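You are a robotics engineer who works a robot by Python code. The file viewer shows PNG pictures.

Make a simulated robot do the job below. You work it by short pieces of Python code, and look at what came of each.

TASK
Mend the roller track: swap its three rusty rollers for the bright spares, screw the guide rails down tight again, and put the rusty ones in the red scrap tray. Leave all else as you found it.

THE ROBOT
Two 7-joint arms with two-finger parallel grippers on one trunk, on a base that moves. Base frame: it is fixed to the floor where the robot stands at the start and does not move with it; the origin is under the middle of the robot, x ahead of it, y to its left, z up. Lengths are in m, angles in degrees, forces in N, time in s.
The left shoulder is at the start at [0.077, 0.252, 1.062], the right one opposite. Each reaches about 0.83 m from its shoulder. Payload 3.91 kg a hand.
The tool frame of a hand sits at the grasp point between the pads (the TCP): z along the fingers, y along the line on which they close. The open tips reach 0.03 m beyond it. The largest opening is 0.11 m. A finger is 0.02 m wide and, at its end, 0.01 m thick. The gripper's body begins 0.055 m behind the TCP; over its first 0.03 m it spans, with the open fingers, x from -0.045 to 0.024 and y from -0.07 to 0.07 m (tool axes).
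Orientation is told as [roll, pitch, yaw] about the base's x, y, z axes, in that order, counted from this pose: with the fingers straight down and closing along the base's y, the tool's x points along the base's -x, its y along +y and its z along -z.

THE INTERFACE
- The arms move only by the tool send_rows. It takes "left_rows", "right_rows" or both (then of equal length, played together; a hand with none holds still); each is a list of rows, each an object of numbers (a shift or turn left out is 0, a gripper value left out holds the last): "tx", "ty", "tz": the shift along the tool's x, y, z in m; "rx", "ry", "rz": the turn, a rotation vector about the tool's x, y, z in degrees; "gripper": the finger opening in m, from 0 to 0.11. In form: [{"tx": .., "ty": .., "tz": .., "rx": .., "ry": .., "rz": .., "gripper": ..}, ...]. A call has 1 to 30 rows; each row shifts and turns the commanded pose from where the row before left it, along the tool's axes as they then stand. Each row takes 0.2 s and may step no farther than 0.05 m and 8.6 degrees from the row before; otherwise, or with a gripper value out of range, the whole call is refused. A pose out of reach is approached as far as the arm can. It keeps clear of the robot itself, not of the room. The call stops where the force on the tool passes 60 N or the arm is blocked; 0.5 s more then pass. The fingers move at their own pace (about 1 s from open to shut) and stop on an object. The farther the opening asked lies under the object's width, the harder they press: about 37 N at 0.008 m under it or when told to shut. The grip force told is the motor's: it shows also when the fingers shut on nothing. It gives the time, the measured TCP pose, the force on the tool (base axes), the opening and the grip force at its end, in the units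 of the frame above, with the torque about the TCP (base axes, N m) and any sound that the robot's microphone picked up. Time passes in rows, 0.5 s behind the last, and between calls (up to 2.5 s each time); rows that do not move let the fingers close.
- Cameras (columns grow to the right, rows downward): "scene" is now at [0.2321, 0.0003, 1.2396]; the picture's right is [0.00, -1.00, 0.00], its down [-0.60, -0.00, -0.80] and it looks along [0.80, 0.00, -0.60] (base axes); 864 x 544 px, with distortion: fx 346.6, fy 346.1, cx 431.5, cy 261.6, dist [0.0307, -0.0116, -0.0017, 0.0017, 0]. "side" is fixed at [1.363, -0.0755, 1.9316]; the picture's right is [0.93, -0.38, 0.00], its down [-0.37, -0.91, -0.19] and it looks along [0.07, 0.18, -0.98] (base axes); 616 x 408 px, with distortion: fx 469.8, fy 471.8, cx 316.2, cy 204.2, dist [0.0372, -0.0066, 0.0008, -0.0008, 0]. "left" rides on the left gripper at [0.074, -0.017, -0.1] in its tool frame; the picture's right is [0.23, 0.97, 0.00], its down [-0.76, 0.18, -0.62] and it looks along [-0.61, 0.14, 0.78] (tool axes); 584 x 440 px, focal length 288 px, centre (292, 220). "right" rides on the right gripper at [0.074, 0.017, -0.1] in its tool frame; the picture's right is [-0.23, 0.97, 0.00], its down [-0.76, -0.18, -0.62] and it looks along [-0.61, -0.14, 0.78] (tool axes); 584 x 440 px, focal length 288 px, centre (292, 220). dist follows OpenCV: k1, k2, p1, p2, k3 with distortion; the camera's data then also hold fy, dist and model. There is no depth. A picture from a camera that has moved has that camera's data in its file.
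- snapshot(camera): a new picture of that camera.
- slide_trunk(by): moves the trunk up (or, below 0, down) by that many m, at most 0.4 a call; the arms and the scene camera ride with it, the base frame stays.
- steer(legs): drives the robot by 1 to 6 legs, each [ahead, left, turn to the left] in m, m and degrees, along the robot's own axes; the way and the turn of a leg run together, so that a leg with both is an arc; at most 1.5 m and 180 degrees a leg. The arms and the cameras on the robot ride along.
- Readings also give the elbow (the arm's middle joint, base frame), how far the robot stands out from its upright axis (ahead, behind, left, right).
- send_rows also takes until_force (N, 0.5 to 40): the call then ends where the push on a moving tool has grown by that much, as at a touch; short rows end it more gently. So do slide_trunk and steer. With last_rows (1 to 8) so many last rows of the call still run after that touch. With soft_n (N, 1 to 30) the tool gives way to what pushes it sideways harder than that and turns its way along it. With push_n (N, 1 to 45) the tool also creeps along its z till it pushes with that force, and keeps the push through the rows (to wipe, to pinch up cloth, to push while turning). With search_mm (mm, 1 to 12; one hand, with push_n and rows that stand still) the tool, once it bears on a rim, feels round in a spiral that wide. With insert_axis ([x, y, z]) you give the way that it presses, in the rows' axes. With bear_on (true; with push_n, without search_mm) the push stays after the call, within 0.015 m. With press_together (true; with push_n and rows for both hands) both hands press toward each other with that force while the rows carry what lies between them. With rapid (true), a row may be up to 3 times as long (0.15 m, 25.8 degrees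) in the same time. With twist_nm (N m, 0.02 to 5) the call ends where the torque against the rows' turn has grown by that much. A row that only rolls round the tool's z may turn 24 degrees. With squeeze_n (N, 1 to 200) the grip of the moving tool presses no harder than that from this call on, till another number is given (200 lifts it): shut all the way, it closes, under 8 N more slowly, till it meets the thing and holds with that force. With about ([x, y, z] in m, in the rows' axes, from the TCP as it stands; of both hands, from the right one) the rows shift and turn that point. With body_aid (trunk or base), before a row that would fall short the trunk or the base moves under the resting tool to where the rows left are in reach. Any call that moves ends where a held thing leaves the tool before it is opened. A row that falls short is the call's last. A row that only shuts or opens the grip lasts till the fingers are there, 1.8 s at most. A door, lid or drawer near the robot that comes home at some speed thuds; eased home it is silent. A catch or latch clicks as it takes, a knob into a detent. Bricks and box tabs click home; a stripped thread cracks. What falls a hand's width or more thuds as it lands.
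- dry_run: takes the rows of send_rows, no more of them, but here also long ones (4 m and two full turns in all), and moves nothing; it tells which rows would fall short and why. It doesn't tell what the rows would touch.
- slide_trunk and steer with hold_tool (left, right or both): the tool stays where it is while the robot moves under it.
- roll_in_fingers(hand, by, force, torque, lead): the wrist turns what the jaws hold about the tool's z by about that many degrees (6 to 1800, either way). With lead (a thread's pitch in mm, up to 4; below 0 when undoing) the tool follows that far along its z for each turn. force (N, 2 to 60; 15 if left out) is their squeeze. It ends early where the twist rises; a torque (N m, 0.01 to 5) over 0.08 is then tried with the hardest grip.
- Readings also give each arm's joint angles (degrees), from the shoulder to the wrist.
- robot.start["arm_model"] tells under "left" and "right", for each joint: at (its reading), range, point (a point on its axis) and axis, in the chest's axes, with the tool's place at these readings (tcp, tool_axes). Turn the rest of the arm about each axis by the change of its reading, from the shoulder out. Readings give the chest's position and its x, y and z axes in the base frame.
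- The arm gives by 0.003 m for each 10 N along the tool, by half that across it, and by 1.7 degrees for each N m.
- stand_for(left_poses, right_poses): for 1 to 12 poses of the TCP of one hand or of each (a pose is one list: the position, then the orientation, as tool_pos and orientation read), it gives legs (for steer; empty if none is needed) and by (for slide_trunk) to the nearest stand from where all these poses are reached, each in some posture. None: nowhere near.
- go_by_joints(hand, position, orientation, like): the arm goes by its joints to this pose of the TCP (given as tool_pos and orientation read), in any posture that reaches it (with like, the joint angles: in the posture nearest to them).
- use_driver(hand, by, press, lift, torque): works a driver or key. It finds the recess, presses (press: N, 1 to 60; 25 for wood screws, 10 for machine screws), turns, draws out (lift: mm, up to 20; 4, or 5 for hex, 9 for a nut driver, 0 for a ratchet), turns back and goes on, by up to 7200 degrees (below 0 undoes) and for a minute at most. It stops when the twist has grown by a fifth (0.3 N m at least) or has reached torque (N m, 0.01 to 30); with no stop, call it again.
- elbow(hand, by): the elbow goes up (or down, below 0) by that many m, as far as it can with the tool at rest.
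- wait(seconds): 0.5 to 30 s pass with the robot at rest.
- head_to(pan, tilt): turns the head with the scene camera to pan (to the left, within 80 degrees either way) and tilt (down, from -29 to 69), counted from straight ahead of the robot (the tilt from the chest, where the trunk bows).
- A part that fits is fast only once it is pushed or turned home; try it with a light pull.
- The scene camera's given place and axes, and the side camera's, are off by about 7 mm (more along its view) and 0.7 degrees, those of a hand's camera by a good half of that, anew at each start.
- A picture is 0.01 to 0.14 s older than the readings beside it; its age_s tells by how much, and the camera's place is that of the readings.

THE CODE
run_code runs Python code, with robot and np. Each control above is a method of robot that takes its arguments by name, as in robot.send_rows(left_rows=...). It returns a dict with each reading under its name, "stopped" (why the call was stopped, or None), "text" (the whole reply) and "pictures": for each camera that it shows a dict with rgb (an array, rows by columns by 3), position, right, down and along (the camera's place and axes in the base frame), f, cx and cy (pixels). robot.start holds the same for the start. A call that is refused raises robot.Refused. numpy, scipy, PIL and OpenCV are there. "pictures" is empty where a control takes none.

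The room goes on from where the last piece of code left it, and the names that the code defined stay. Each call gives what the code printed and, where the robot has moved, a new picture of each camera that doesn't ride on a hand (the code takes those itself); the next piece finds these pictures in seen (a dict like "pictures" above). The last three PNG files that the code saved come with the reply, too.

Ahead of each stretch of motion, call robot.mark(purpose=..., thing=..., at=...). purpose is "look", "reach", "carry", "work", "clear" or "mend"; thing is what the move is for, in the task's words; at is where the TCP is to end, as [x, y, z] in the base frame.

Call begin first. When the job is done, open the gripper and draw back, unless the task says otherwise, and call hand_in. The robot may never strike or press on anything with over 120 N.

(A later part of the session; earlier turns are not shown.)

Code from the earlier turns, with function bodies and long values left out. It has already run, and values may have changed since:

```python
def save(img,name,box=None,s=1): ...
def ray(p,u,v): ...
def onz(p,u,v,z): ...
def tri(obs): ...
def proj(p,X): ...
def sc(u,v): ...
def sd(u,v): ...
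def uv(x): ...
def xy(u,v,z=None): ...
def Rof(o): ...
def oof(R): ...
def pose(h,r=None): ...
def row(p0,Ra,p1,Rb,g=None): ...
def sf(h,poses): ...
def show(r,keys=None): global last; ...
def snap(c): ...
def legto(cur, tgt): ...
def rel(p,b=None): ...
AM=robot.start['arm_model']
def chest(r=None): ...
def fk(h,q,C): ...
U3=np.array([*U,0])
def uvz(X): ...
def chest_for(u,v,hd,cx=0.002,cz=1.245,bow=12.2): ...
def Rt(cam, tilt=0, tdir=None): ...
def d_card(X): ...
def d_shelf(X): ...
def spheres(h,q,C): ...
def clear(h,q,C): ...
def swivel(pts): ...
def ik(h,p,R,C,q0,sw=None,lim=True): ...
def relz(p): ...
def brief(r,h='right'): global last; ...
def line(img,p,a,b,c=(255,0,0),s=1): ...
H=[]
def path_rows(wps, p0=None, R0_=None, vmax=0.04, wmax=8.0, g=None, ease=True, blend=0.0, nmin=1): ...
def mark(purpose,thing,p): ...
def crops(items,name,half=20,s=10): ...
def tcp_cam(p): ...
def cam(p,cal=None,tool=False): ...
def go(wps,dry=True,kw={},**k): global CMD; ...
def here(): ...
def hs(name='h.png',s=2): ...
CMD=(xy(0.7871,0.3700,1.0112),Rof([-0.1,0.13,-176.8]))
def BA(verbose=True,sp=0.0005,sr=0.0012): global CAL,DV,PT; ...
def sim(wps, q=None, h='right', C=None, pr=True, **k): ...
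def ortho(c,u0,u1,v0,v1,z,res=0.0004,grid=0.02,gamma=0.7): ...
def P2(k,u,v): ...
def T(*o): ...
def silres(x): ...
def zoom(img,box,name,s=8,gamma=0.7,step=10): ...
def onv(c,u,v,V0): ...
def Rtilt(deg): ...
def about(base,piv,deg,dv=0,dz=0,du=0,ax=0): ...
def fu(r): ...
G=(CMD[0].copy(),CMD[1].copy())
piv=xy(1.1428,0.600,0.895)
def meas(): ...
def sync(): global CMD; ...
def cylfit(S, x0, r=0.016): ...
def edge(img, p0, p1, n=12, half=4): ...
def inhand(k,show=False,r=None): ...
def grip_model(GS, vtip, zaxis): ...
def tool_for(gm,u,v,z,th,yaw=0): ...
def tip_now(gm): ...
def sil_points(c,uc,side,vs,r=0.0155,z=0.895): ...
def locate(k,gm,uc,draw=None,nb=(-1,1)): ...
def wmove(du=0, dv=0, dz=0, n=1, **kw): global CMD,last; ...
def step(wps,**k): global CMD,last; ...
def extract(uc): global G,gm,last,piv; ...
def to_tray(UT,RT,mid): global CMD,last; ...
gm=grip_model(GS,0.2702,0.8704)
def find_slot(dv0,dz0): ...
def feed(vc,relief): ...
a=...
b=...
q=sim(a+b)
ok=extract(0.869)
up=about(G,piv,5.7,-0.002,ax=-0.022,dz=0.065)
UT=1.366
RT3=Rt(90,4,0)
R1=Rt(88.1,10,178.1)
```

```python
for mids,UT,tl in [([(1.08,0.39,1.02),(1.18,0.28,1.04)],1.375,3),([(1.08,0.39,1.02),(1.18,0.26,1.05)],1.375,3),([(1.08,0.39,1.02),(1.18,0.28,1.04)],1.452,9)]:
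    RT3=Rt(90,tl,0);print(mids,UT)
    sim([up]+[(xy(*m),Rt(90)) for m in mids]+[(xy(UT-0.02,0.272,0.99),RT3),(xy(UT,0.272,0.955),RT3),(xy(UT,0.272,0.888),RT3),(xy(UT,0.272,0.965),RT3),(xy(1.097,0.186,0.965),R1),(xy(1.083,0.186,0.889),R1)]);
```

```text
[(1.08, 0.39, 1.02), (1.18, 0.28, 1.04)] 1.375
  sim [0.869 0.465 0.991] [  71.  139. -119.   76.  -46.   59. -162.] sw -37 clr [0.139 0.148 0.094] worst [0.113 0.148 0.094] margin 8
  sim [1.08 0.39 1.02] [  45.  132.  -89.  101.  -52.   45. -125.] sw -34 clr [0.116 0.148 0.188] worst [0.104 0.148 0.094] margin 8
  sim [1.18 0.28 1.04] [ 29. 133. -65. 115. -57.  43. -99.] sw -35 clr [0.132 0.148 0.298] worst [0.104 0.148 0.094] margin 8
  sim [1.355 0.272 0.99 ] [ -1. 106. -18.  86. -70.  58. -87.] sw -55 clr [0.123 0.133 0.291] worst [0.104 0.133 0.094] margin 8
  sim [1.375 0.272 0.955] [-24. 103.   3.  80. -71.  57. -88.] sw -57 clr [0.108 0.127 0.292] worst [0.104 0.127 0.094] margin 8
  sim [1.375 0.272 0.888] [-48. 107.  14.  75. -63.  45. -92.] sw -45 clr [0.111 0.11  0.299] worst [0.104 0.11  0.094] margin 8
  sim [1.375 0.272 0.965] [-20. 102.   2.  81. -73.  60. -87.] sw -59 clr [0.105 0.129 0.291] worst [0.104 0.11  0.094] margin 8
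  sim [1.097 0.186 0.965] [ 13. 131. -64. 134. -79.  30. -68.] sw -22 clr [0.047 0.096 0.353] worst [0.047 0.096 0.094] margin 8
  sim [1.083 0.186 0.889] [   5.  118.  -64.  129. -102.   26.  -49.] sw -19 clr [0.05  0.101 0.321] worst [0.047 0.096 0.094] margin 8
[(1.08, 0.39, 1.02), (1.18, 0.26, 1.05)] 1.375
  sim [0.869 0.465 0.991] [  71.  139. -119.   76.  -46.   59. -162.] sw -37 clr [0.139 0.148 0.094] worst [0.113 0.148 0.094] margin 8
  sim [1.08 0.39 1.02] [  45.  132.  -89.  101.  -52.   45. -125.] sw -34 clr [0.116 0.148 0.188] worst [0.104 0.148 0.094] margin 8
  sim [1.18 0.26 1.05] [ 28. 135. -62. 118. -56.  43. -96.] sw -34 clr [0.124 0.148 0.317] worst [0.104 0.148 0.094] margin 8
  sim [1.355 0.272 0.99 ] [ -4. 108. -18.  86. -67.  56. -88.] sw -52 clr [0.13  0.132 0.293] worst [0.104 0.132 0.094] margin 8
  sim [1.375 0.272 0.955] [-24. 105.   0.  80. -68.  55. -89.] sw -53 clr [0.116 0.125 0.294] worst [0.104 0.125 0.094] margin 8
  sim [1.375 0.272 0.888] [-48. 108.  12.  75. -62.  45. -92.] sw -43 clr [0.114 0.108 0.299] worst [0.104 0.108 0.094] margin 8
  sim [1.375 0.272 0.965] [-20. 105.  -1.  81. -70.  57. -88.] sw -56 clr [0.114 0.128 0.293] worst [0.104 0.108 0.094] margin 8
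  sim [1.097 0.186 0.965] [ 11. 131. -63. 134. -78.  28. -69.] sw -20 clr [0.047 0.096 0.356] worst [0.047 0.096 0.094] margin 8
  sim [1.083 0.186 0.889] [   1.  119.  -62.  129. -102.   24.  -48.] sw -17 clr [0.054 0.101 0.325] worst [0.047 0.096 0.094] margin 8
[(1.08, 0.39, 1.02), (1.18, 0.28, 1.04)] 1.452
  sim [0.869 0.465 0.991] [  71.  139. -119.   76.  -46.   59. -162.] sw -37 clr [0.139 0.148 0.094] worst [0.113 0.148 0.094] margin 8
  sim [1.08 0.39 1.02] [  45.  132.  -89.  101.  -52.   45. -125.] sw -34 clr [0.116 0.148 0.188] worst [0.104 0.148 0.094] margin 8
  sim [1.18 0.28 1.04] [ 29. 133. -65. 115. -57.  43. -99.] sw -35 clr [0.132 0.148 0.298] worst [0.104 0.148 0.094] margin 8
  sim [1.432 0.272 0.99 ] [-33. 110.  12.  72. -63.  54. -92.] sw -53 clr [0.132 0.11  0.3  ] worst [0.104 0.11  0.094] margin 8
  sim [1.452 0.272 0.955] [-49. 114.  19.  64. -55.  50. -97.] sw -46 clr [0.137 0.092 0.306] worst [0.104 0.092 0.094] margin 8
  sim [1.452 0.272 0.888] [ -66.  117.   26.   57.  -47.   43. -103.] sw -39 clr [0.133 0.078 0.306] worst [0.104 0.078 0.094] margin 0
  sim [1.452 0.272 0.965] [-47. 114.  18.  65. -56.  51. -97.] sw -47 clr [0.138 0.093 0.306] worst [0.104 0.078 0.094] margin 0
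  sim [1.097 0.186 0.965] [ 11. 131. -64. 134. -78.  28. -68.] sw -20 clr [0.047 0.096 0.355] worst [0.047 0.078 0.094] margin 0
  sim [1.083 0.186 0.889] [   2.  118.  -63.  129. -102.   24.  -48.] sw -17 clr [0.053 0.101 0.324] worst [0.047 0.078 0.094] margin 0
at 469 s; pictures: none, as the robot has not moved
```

```python
UT=1.374;RT3=Rt(90,2,0)
ok=to_tray(UT,RT3,[(1.08,0.39,1.02),(1.18,0.26,1.05)]);print(ok)
if ok:
    mark('clear','rusty roller',xy(UT,0.274,0.96))
    last=robot.send_rows(right_rows=[dict(gripper=0.037)])
    w=[(xy(UT-0.001,0.273,0.965),RT3,0.037),(xy(1.098,0.186,0.965),R1,0.040)]
    sim(w);mark('reach','spare roller',xy(1.083,0.186,0.89))
    r=go(w,blend=0.6);p=hs()
    save(ortho(cam(p),1.02,1.16,0.06,0.32,0.8704,res=0.0003,grid=0.01),'o1.png')
```

```text
t 473.5 stop stopped in row 20 (right hand): the force on the tool passed its limit at 96 N (the readings are from after the stop); the commanded pose is now the measured one | uvz [1.3814 0.2718 0.9143] o [2.5, 0.1, -67.0] F [-0.4, -1.6, 4.4] M [-0.01, -0.15, -0.06] w 0.0308 36.8
   q [-33.6 108.7   3.2  77.1 -61.5  48.3 -92. ] sw -45 clr [0.119 0.107 0.299]
   >> right joints allow a turn about the tool's z of: [320.0, -80.0]
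   >> stops so far: 2, the hardest at 96 N
   >> stopped in row 20 (right hand): the force on the tool passed its limit at 96 N (the readings are from after the stop); the commanded pose is now the measured one
   synced [1.3814 0.2723 0.9125] [  2.55   0.15 -66.99]
False
at 474 s; hardest force stop 96 N; pictures: scene, side
```

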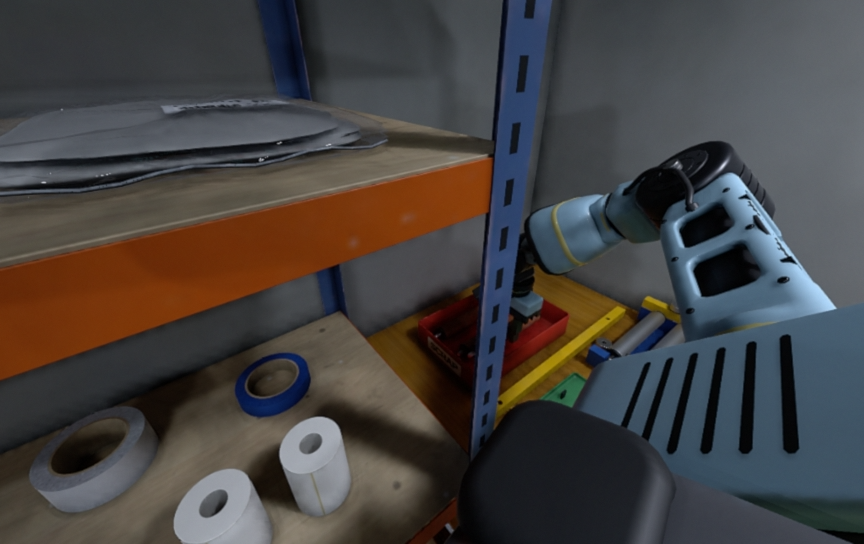

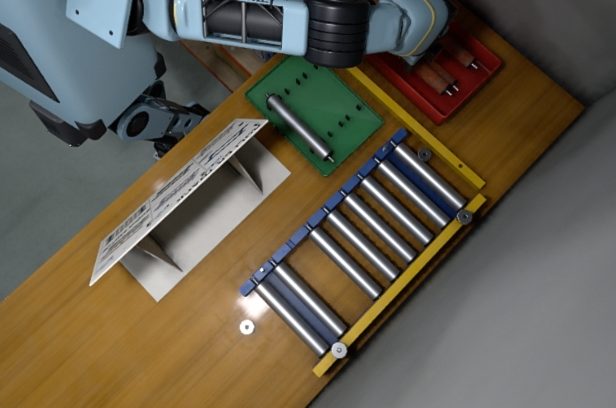

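```python
p=hs();print(fu(last));inhand(len(H)-1)
save(seen['side']['rgb'],'s.png',(330,0,520,140),6)
```

```text
H 51 [1.381  0.2729 0.9115] [  2.61   0.22 -66.97]
('F(u,v,z)', array([-1. ,  1.3,  4.4]), 'M(u,v,z)', array([-0.07,  0.13, -0.06]))
51 y,z mm [ 0.86 15.44] yaw,pitch deg [-0.26  1.5 ] n 29 rms 0.27
at 474 s; pictures: h.png, s.png
```

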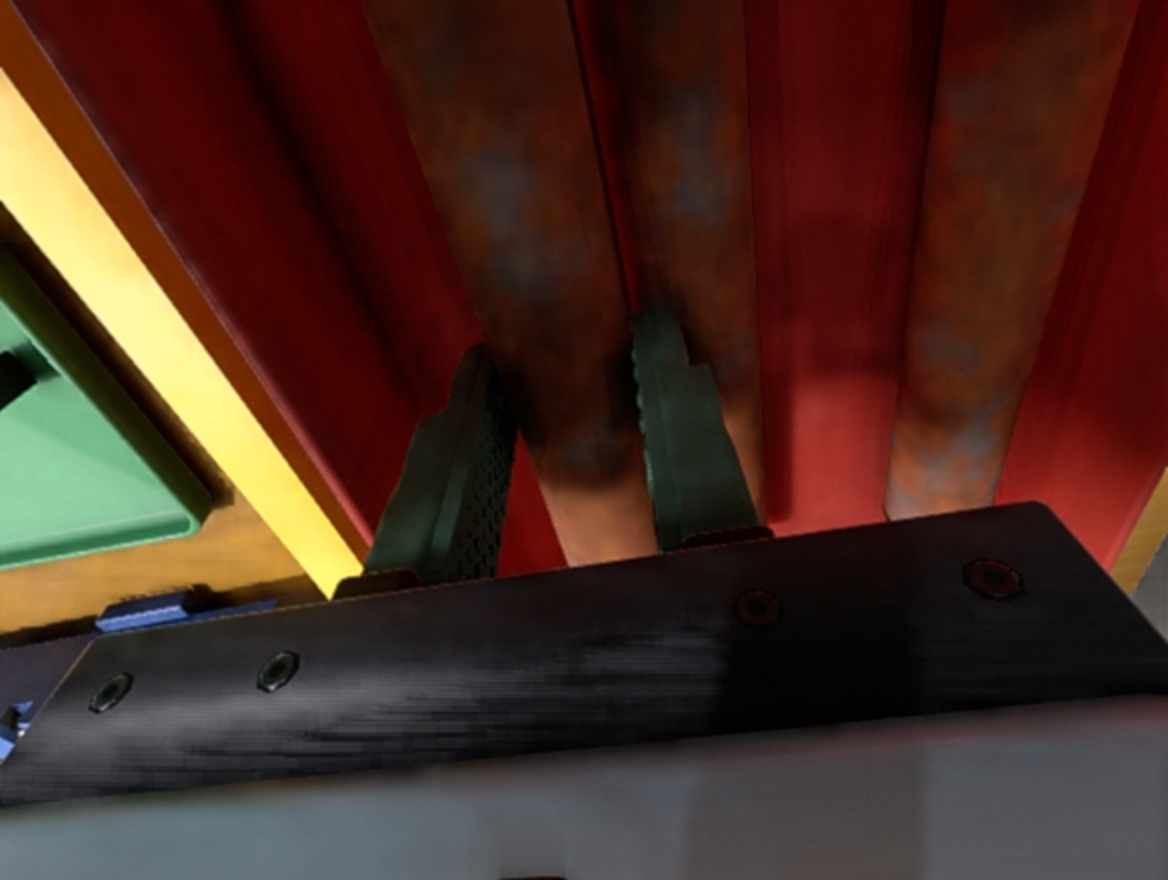

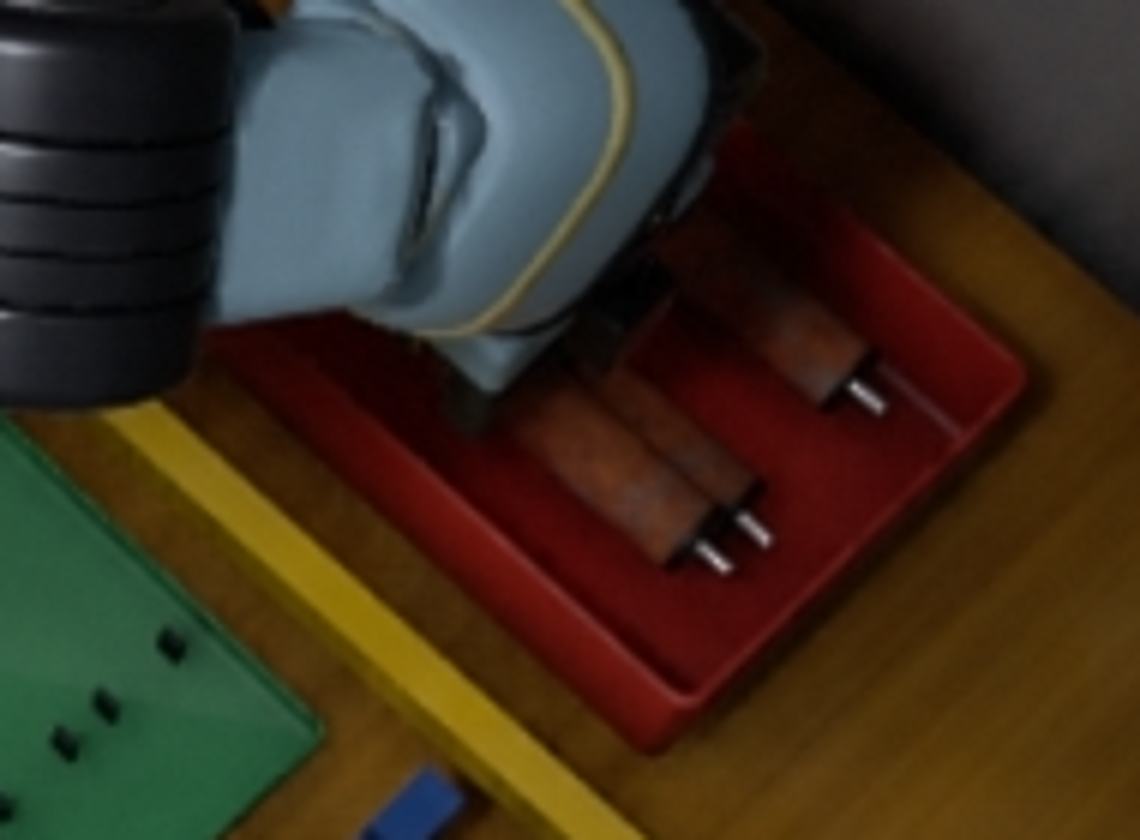

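```python
print('rim',[uv(onz(*P2(51,u,v),0.90)) for u,v in[(25,0),(200,283),(370,550)]])
print('rim H23/H22',T((22,816,200),(23,846,200)),[uv(onz(*P2(23,u,v),0.90)) for u,v in[(858,0),(824,520)]],[uv(onz(*P2(22,u,v),0.90)) for u,v in[(820,0),(805,520)]])
c=cam(H[51])
for u,v in[(747,20),(763,490),(945,0),(888,490),(1140,0),(1003,480)]:
    o,d=ray(*P2(51,u,v));o=uvz(o)[0];du,dz=d@U3,d[2];n=np.hypot(du,dz)
    print((u,v),'axis U if z=.868:',[round(o[0]+du/dz*(0.868-o[2])+s*0.0155*n/abs(dz),4) for s in(-1,1)])
```

```text
rim [array([1.3204, 0.1841]), array([1.3184, 0.2283]), array([1.3161, 0.307 ])]
rim H23/H22 (array([1.3326, 0.3001, 0.8852]), [0.0019, 0.0019]) [array([1.3275, 0.2684]), array([1.3269, 0.3623])] [array([1.3278, 0.2692]), array([1.3264, 0.3758])]
(747, 20) axis U if z=.868: [np.float64(1.4168), np.float64(1.4488)]
(763, 490) axis U if z=.868: [np.float64(1.4157), np.float64(1.4477)]
(945, 0) axis U if z=.868: [np.float64(1.4543), np.float64(1.4894)]
(888, 490) axis U if z=.868: [np.float64(1.4562), np.float64(1.4915)]
(1140, 0) axis U if z=.868: [np.float64(1.491), np.float64(1.5309)]
(1003, 480) axis U if z=.868: [np.float64(1.4924), np.float64(1.5326)]
at 474 s; pictures: none, as the robot has not moved
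```

```python
RT3=Rt(90,0.5,0)
mark('mend','rusty roller',xy(1.370,0.273,0.888))
r=go([(xy(1.380,0.2725,0.918),CMD[1]),(xy(1.370,0.273,0.918),RT3)],vmax=0.006,ease=False);print(fu(r),uvz(meas()[0]))
r=go([(xy(1.370,0.273,0.880),RT3)],vmax=0.004,ease=False,dry=False,kw=dict(until_force=3));print(fu(r));p=hs()
```

```text
t 474.7 stop None | uvz [1.3681 0.2734 0.9168] o [0.3, -0.1, -67.1] F [0.6, 0.4, -1.9] M [-0.01, 0.0, 0.0] w 0.0308 36.6
   q [-29.2 108.1  -0.6  79.1 -62.9  50.5 -90.9] sw -45 clr [0.118 0.111 0.297]
   >> right joints allow a turn about the tool's z of: [320.0, -80.0]
   >> stops so far: 2, the hardest at 96 N
('F(u,v,z)', array([ 0.7, -0.1, -1.9]), 'M(u,v,z)', array([-0.01, -0.  ,  0.  ])) [[1.3671 0.2733 0.916 ]]
t 476.9 stop stopped in row 8 (right hand): the force on the tool changed by as much as was asked; the commanded pose now lies on the row's line, as far along as the tool got | uvz [1.3663 0.2715 0.8903] o [0.4, 0.0, -67.2] F [-0.3, 0.5, -2.6] M [0.06, 0.01, -0.02] w 0.0308 36.8
   q [-38.5 108.6   4.6  76.9 -60.9  47.1 -92.2] sw -42 clr [0.116 0.105 0.299]
   >> right joints allow a turn about the tool's z of: [320.0, -80.0]
   >> stops so far: 2, the hardest at 96 N
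   >> stopped in row 8 (right hand): the force on the tool changed by as much as was asked; the commanded pose now lies on the row's line, as far along as the tool got
   synced [1.3661 0.2728 0.8891] [  0.44   0.07 -67.17]
('F(u,v,z)', array([-0.1, -0.6, -2.6]), 'M(u,v,z)', array([ 0.06,  0.01, -0.02]))
H 52 [1.3659 0.2741 0.8889] [  0.49   0.13 -67.14]
at 477 s; pictures: scene, side, h.png
```

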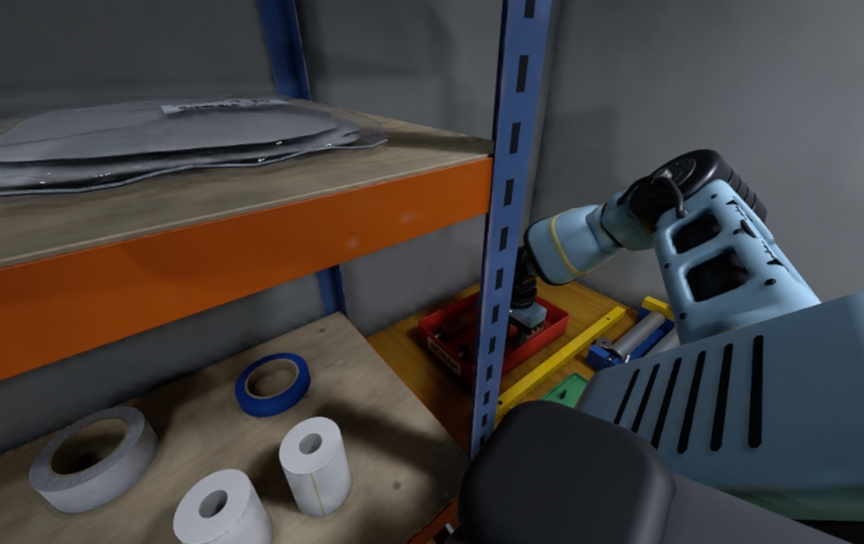

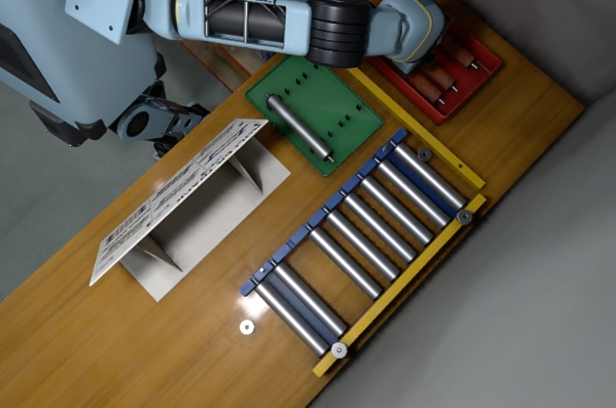

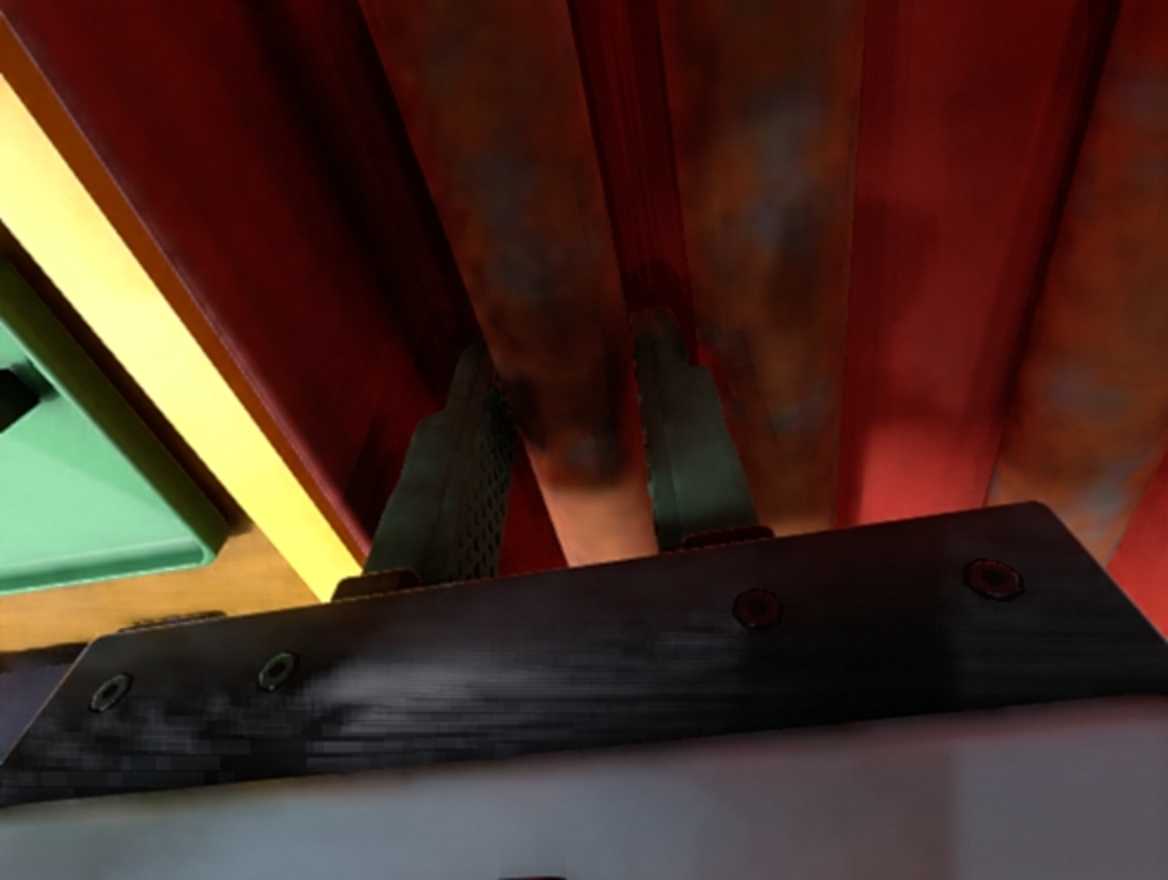

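```python
mark('clear','rusty roller',xy(1.367,0.273,0.96))
last=robot.send_rows(right_rows=[dict(gripper=0.037)])
w=[(xy(1.368,0.273,0.968),RT3,0.037),(xy(1.099,0.186,0.968),R1,0.040)]
sim(w);mark('reach','spare roller',xy(1.083,0.186,0.89))
r=go(w,blend=0.45,vmax=0.033);p=hs()
save(ortho(cam(p),1.02,1.16,0.06,0.32,0.8704,res=0.0003,grid=0.01),'o1.png')
```

```text
sim [1.368 0.273 0.968] [-13. 109.  -9.  82. -64.  57. -90.] sw -50 clr [0.125 0.12  0.295] worst [0.116 0.108 0.295] margin 32
  sim [1.099 0.186 0.968] [ 11. 135. -64. 135. -73.  26. -74.] sw -17 clr [0.049 0.095 0.363] worst [0.049 0.095 0.295] margin 9
t 480.4 stop None | uvz [1.1012 0.1856 0.9691] o [-10.2, -0.2, -68.6] F [-0.2, 0.1, -0.3] M [0.03, 0.0, -0.01] w 0.04 0.1
   q [ 11.2 135.  -63.1 134.9 -72.1  26.1 -74. ] sw -17 clr [0.051 0.095 0.364]
   >> right joints allow a turn about the tool's z of: [320.0, -100.0]
   >> stops so far: 2, the hardest at 96 N
H 53 [1.1009 0.1875 0.9678] [-10.23  -0.04 -68.54]
at 480 s; pictures: scene, side, h.png, o1.png
```

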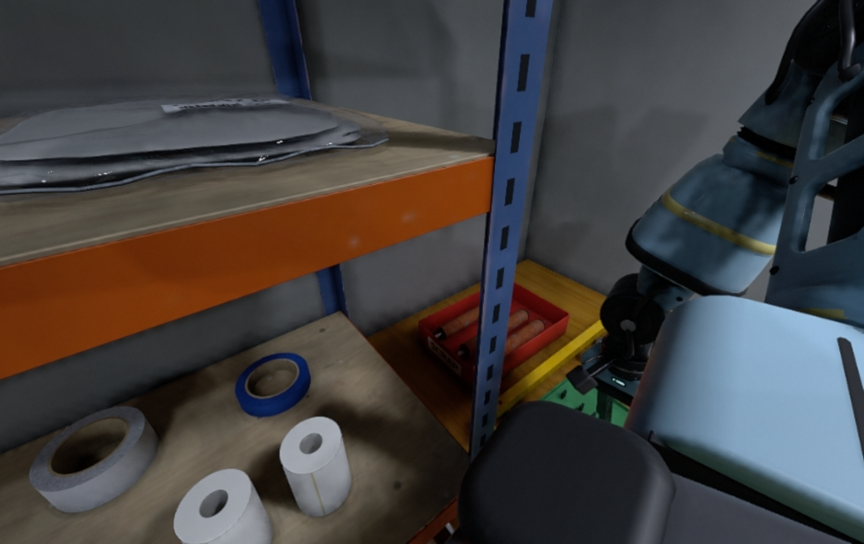

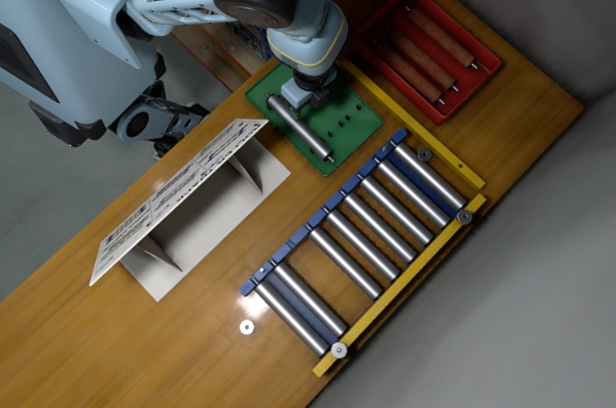

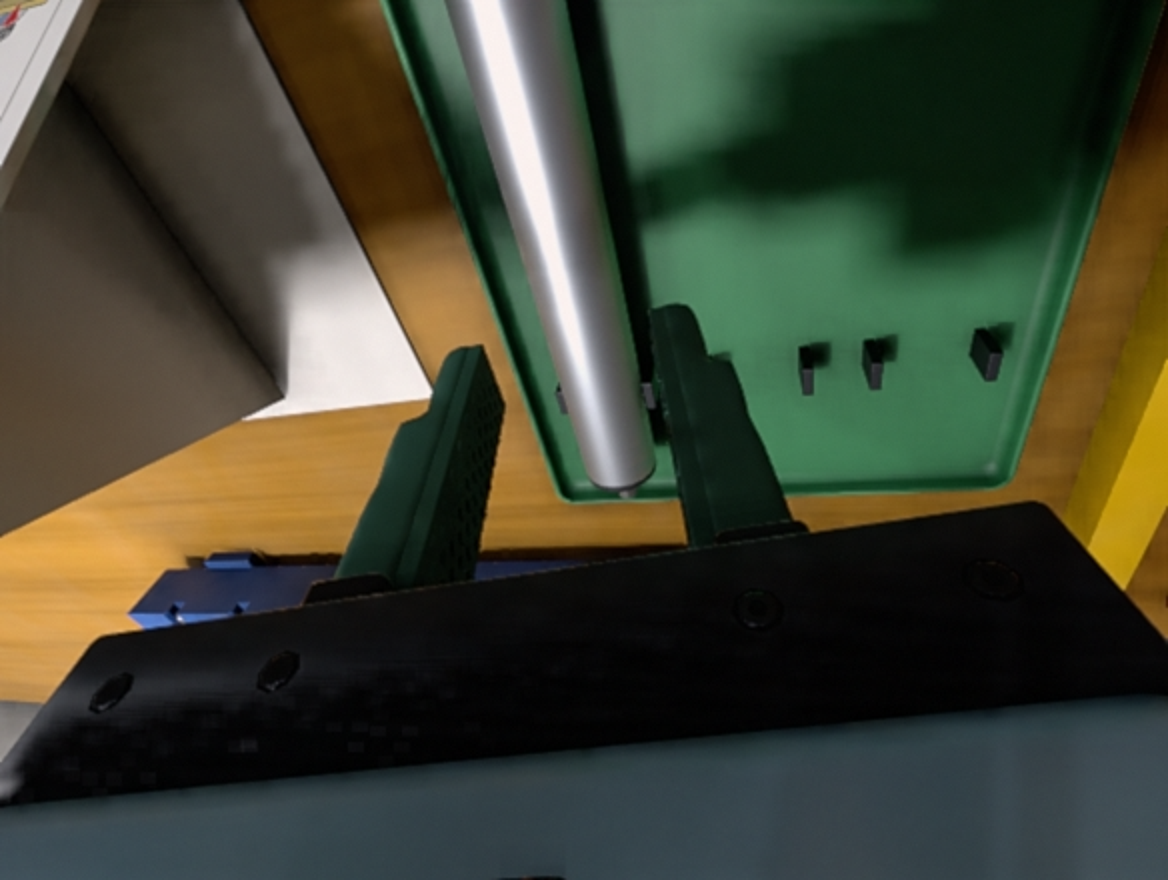

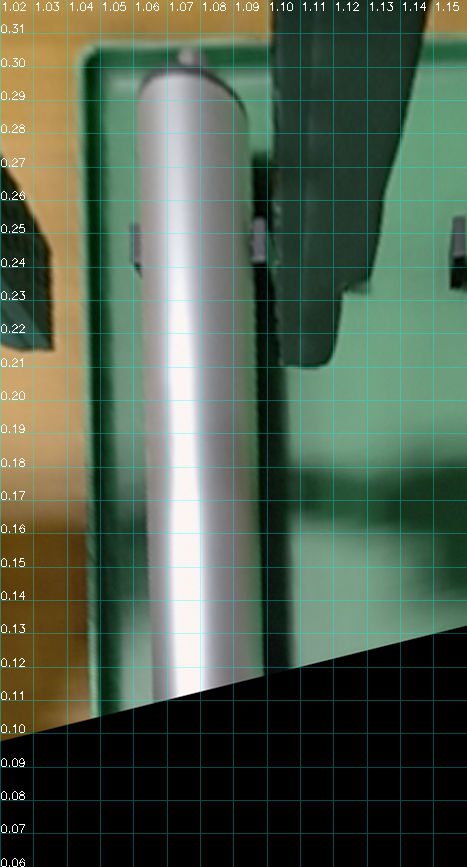

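```python
A1=xy(1.0805,0.1855,0.8704);zt=R1[:,2]
r=go([(A1-zt*0.05,R1)],vmax=0.025,g=0.040);print(uvz(meas()[0]),uvz(A1-zt*0.05))
sync()
r=go([(A1-zt*0.0195,R1)],vmax=0.005,ease=False,kw=dict(until_force=6));print(fu(r),uvz(meas()[0]),uvz(A1-zt*0.0195));p=hs();inhand(len(H)-1)
```

```text
t 481.4 stop None | uvz [1.0922 0.1874 0.9208] o [-10.3, 0.0, -68.7] F [-0.5, -1.2, 0.1] M [-0.01, 0.0, -0.03] w 0.04 0.1
   q [ -1.9 126.3 -59.  131.4 -89.   20.1 -57. ] sw -13 clr [0.052 0.097 0.35 ]
   >> right joints allow a turn about the tool's z of: [360.0, -110.0]
   >> stops so far: 2, the hardest at 96 N
[[1.0918 0.1879 0.9198]] [[1.0892 0.1858 0.9196]]
   synced [1.0918 0.1879 0.9198] [-10.27  -0.02 -68.72]
t 483.2 stop None | uvz [1.0832 0.1842 0.8906] o [-10.0, -0.4, -69.0] F [0.3, 0.4, -0.6] M [0.04, 0.02, 0.03] w 0.04 0.1
   q [  -2.9  120.5  -59.3  130.3 -103.7   21.1  -43.9] sw -14 clr [0.051 0.098 0.333]
   >> right joints allow a turn about the tool's z of: [220.0, -190.0]
   >> stops so far: 2, the hardest at 96 N
('F(u,v,z)', array([ 0.4, -0.3, -0.6]), 'M(u,v,z)', array([ 0.04, -0.  ,  0.03])) [[1.0832 0.1844 0.89  ]] [[1.0839 0.1856 0.8896]]
H 54 [1.0831 0.1845 0.8903] [ -9.81  -0.26 -69.2 ]
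54 y,z mm [ 0.98 18.13] yaw,pitch deg [-0.21  0.04] n 29 rms 0.06
at 483 s; pictures: scene, side, h.png
```

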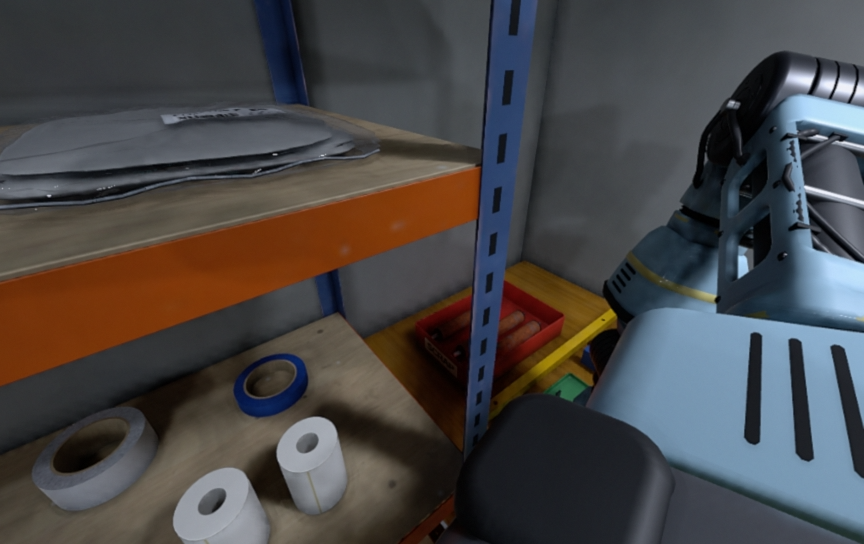

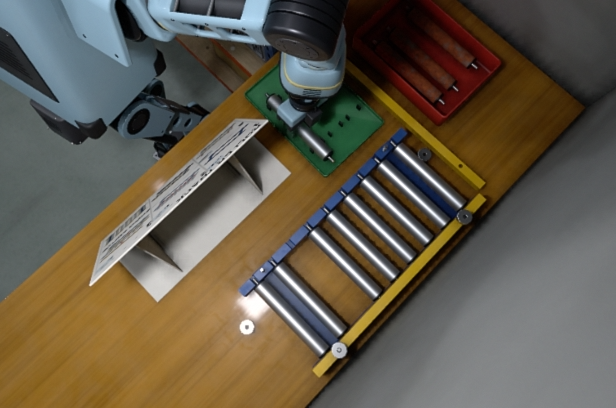

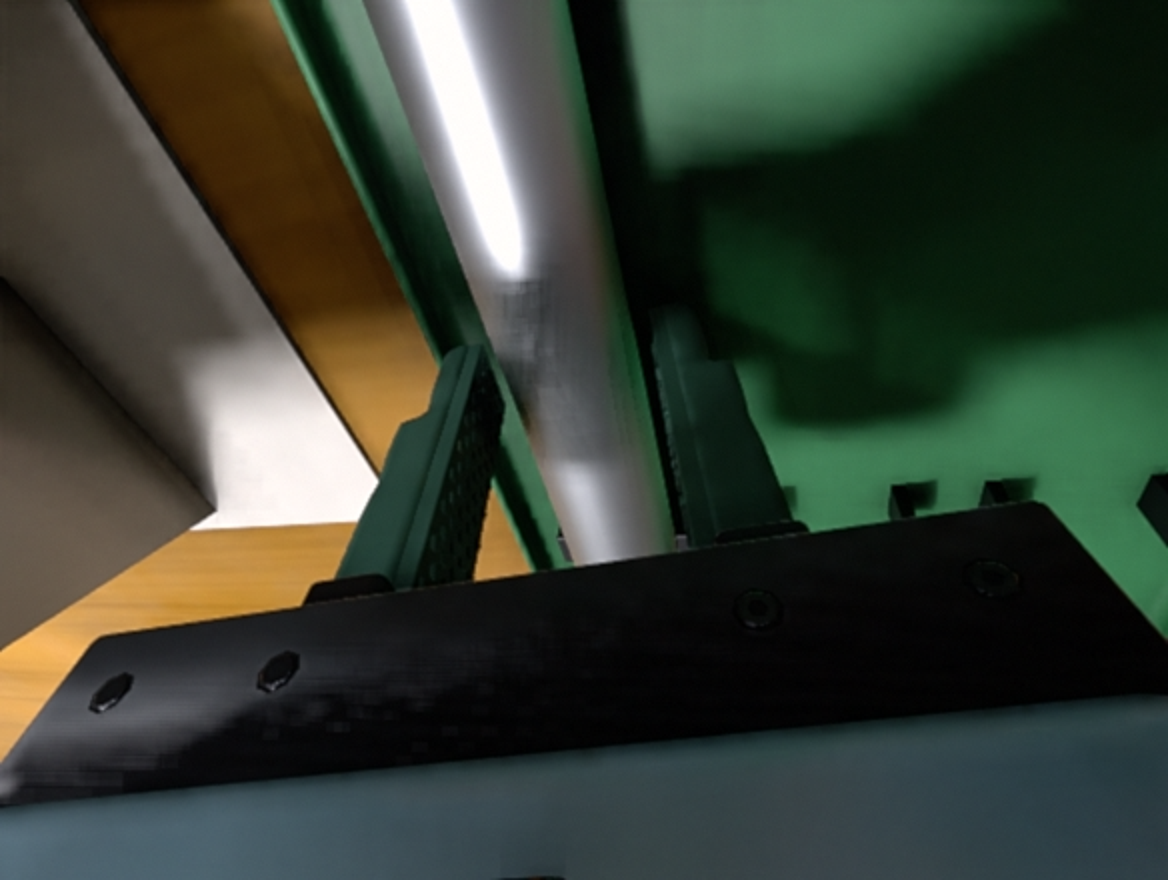

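```python
print(uvz(CMD[0]),oof(CMD[1]), gm)
hs('h.png')
```

```text
[[1.0839 0.1856 0.8896]] [np.float64(-10.000000000000002), np.float64(1.2722218725854067e-14), np.float64(-68.9)] {'tip': array([-0.1188,  0.    ,  0.0188]), 'pitch': np.float64(0.04821242681560244)}
H 55 [1.0831 0.1845 0.8903] [ -9.81  -0.26 -69.2 ]
at 483 s; pictures: h.png
```

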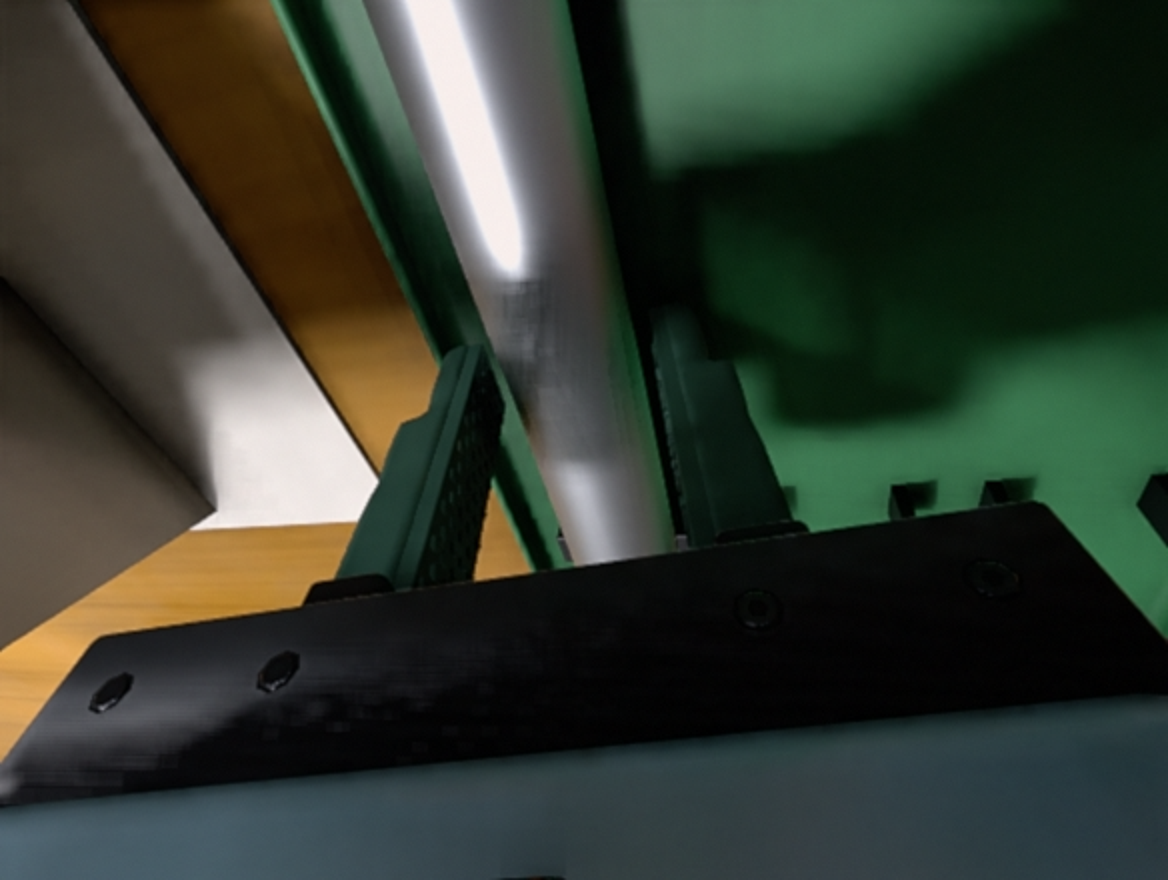

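```python
mark('reach','bright spare roller',CMD[0])
r=robot.send_rows(right_rows=[dict(gripper=0.0),{},{}]);brief(r);print(fu(r))
GS=meas();gm=grip_model(GS,0.3036,0.8704)
gm['tip'][2]=(GS[0][2]-0.8704)/np.cos(np.radians(10))+0.0
print(uvz(GS[0]),oof(GS[1]),gm)
hs('h.png');inhand(len(H)-1)
wps=[(xy(1.085,0.186,0.93),R1),(xy(1.09,0.25,0.985),R1),(xy(1.04,0.40,0.995),Rt(90)),tool_for(gm,0.8685,0.572,0.96,9),tool_for(gm,0.8685,0.583,0.8935,9)]
sim(wps)
```

```text
t 484.2 stop None | uvz [1.0834 0.1841 0.8908] o [-9.9, -0.4, -69.0] F [1.2, 0.9, 0.4] M [-0.04, -0.01, 0.02] w 0.0313 36.9
   q [  -2.8  120.5  -59.3  130.3 -103.7   21.1  -43.9] sw -14 clr [0.052 0.097 0.333]
   >> right joints allow a turn about the tool's z of: [220.0, -190.0]
   >> stops so far: 2, the hardest at 96 N
('F(u,v,z)', array([ 1.5, -0.4,  0.4]), 'M(u,v,z)', array([-0.04, -0.01,  0.02]))
[[1.0833 0.1842 0.8902]] [np.float64(-9.842710093196647), np.float64(-0.32692040043072934), np.float64(-69.0779190232944)] {'tip': array([-0.1194,  0.    ,  0.0201]), 'pitch': np.float64(-0.32692040043072884)}
H 56 [1.0833 0.1844 0.8905] [ -9.79  -0.25 -69.16]
56 y,z mm [ 0.45 18.46] yaw,pitch deg [-0.26 -0.54] n 29 rms 0.05
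  sim [1.085 0.186 0.93 ] [ -2. 129. -61. 133. -88.  17. -58.] sw -10 clr [0.044 0.1   0.357] worst [0.044 0.098 0.342] margin 11
  sim [1.09  0.25  0.985] [ 18. 134. -72. 125. -61.  32. -93.] sw -19 clr [0.065 0.146 0.322] worst [0.044 0.098 0.322] margin 11
  sim [1.04  0.4   0.995] [  47.  132.  -98.  100.  -49.   41. -132.] sw -30 clr [0.103 0.146 0.178] worst [0.044 0.098 0.178] margin 11
  sim [0.868 0.457 0.998] [  70.  138. -119.   76.  -42.   61. -164.] sw -35 clr [0.143 0.146 0.092] worst [0.044 0.098 0.092] margin 8
  sim [0.868 0.468 0.931] [  80.  132. -129.   68.  -43.   58. -166.] sw -34 clr [0.103 0.146 0.081] worst [0.044 0.098 0.081] margin 6
at 484 s; pictures: scene, side, h.png
```

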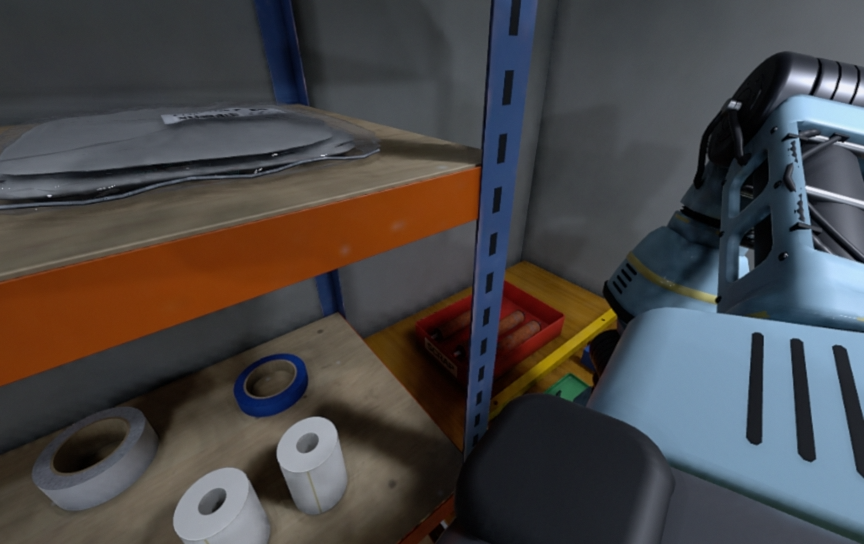

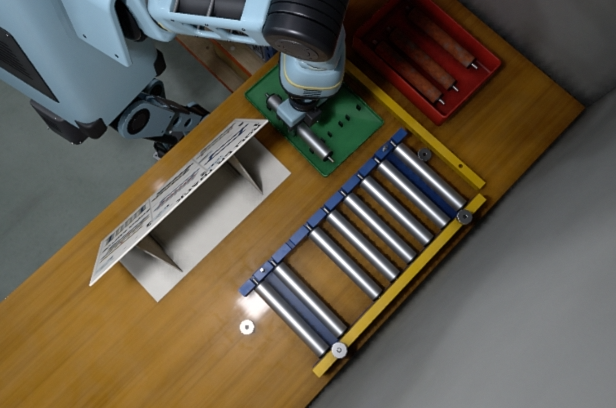

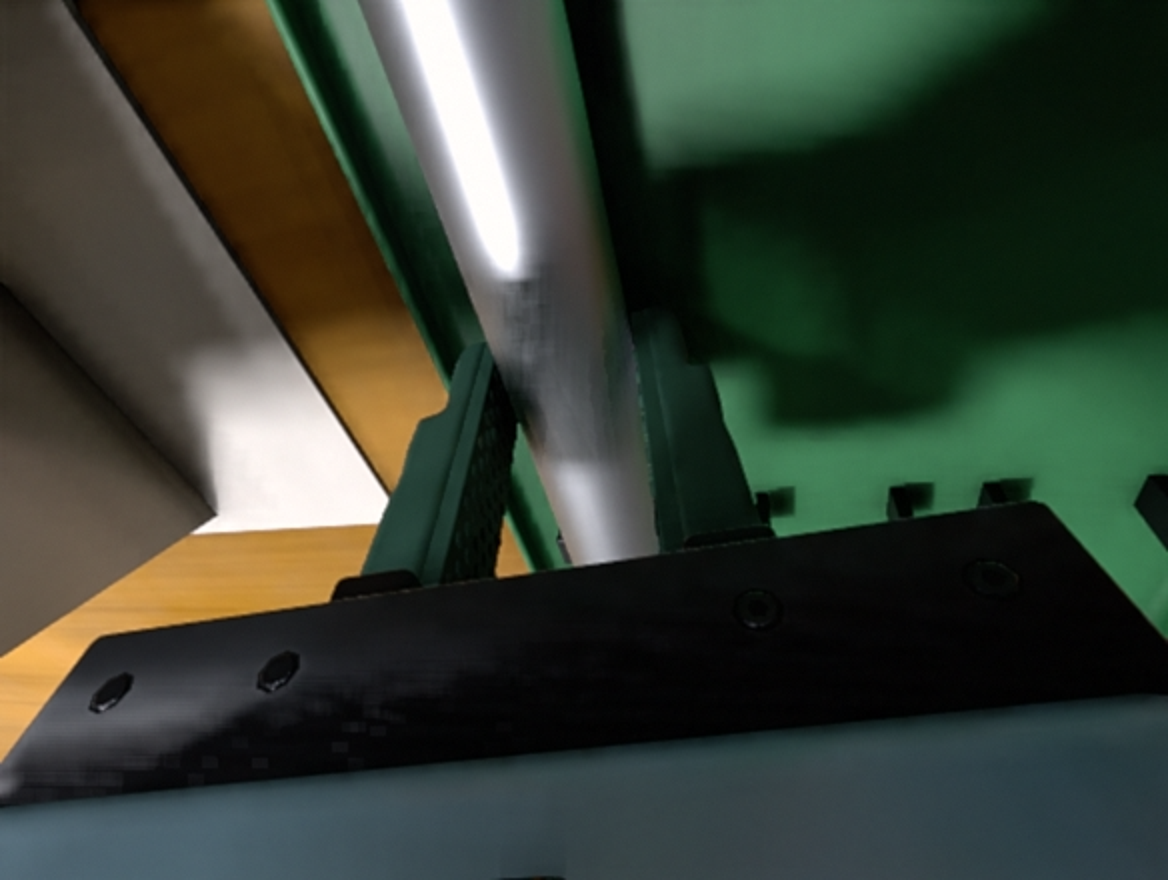

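```python
q=sim(wps+[tool_for(gm,0.8685,0.6035,0.894,5),tool_for(gm,0.8685,0.6035,0.894,0)],pr=True)
print(AM['right']['range'])
mark('carry','bright spare roller',tool_for(gm,0.8685,0.6035,0.895,0)[0])
r=go(wps[:4],vmax=0.03,blend=0.8)
print(tip_now(gm));hs('h.png');locate(len(H)-1,gm,0.8685);inhand(len(H)-1)
```

```text
sim [1.085 0.186 0.93 ] [ -2. 129. -61. 133. -88.  17. -58.] sw -10 clr [0.044 0.1   0.357] worst [0.044 0.098 0.342] margin 11
  sim [1.09  0.25  0.985] [ 18. 134. -72. 125. -61.  32. -93.] sw -19 clr [0.065 0.146 0.322] worst [0.044 0.098 0.322] margin 11
  sim [1.04  0.4   0.995] [  47.  132.  -98.  100.  -49.   41. -132.] sw -30 clr [0.103 0.146 0.178] worst [0.044 0.098 0.178] margin 11
  sim [0.868 0.457 0.998] [  70.  138. -119.   76.  -42.   61. -164.] sw -35 clr [0.143 0.146 0.092] worst [0.044 0.098 0.092] margin 8
  sim [0.868 0.468 0.931] [  80.  132. -129.   68.  -43.   58. -166.] sw -34 clr [0.103 0.146 0.081] worst [0.044 0.098 0.081] margin 6
  sim [0.868 0.486 0.924] [  82.  131. -130.   66.  -44.   55. -166.] sw -34 clr [0.096 0.146 0.076] worst [0.044 0.098 0.076] margin 6
  sim [0.868 0.484 0.913] [  80.  132. -131.   72.  -46.   46. -162.] sw -32 clr [0.103 0.146 0.095] worst [0.044 0.098 0.076] margin 6
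[[-66.0, 170.0], [-23.0, 147.0], [-147.0, 147.0], [2.0, 144.0], [-164.0, 164.0], [-115.0, 115.0], [-172.0, 172.0]]
t 488.1 stop None | uvz [0.8658 0.4536 1.0006] o [0.1, 8.4, -66.9] F [0.1, 0.3, -2.3] M [0.01, -0.02, 0.0] w 0.0313 36.8
   q [  70.   139.5 -118.4   77.   -43.4   61.4 -163.3] sw -36 clr [0.145 0.147 0.096]
   >> right joints allow a turn about the tool's z of: [360.0, -10.0]
   >> stops so far: 2, the hardest at 96 N
(array([0.8651, 0.5693, 0.9622]), np.float64(8.73), np.float64(0.1))
H 57 [0.864  0.4547 0.9994] [  0.14   8.4  -66.91]
57 du,dz mm [ 0.92 -0.41] dyaw -0.12 n 50 rms 1.56 tip [0.8649 0.5699 0.9617] raw [0.8642 0.5699 0.9621]
57 y,z mm [ 0.76 17.64] yaw,pitch deg [-0.48 -0.31] n 29 rms 0.4
at 488 s; pictures: scene, side, h.png
```

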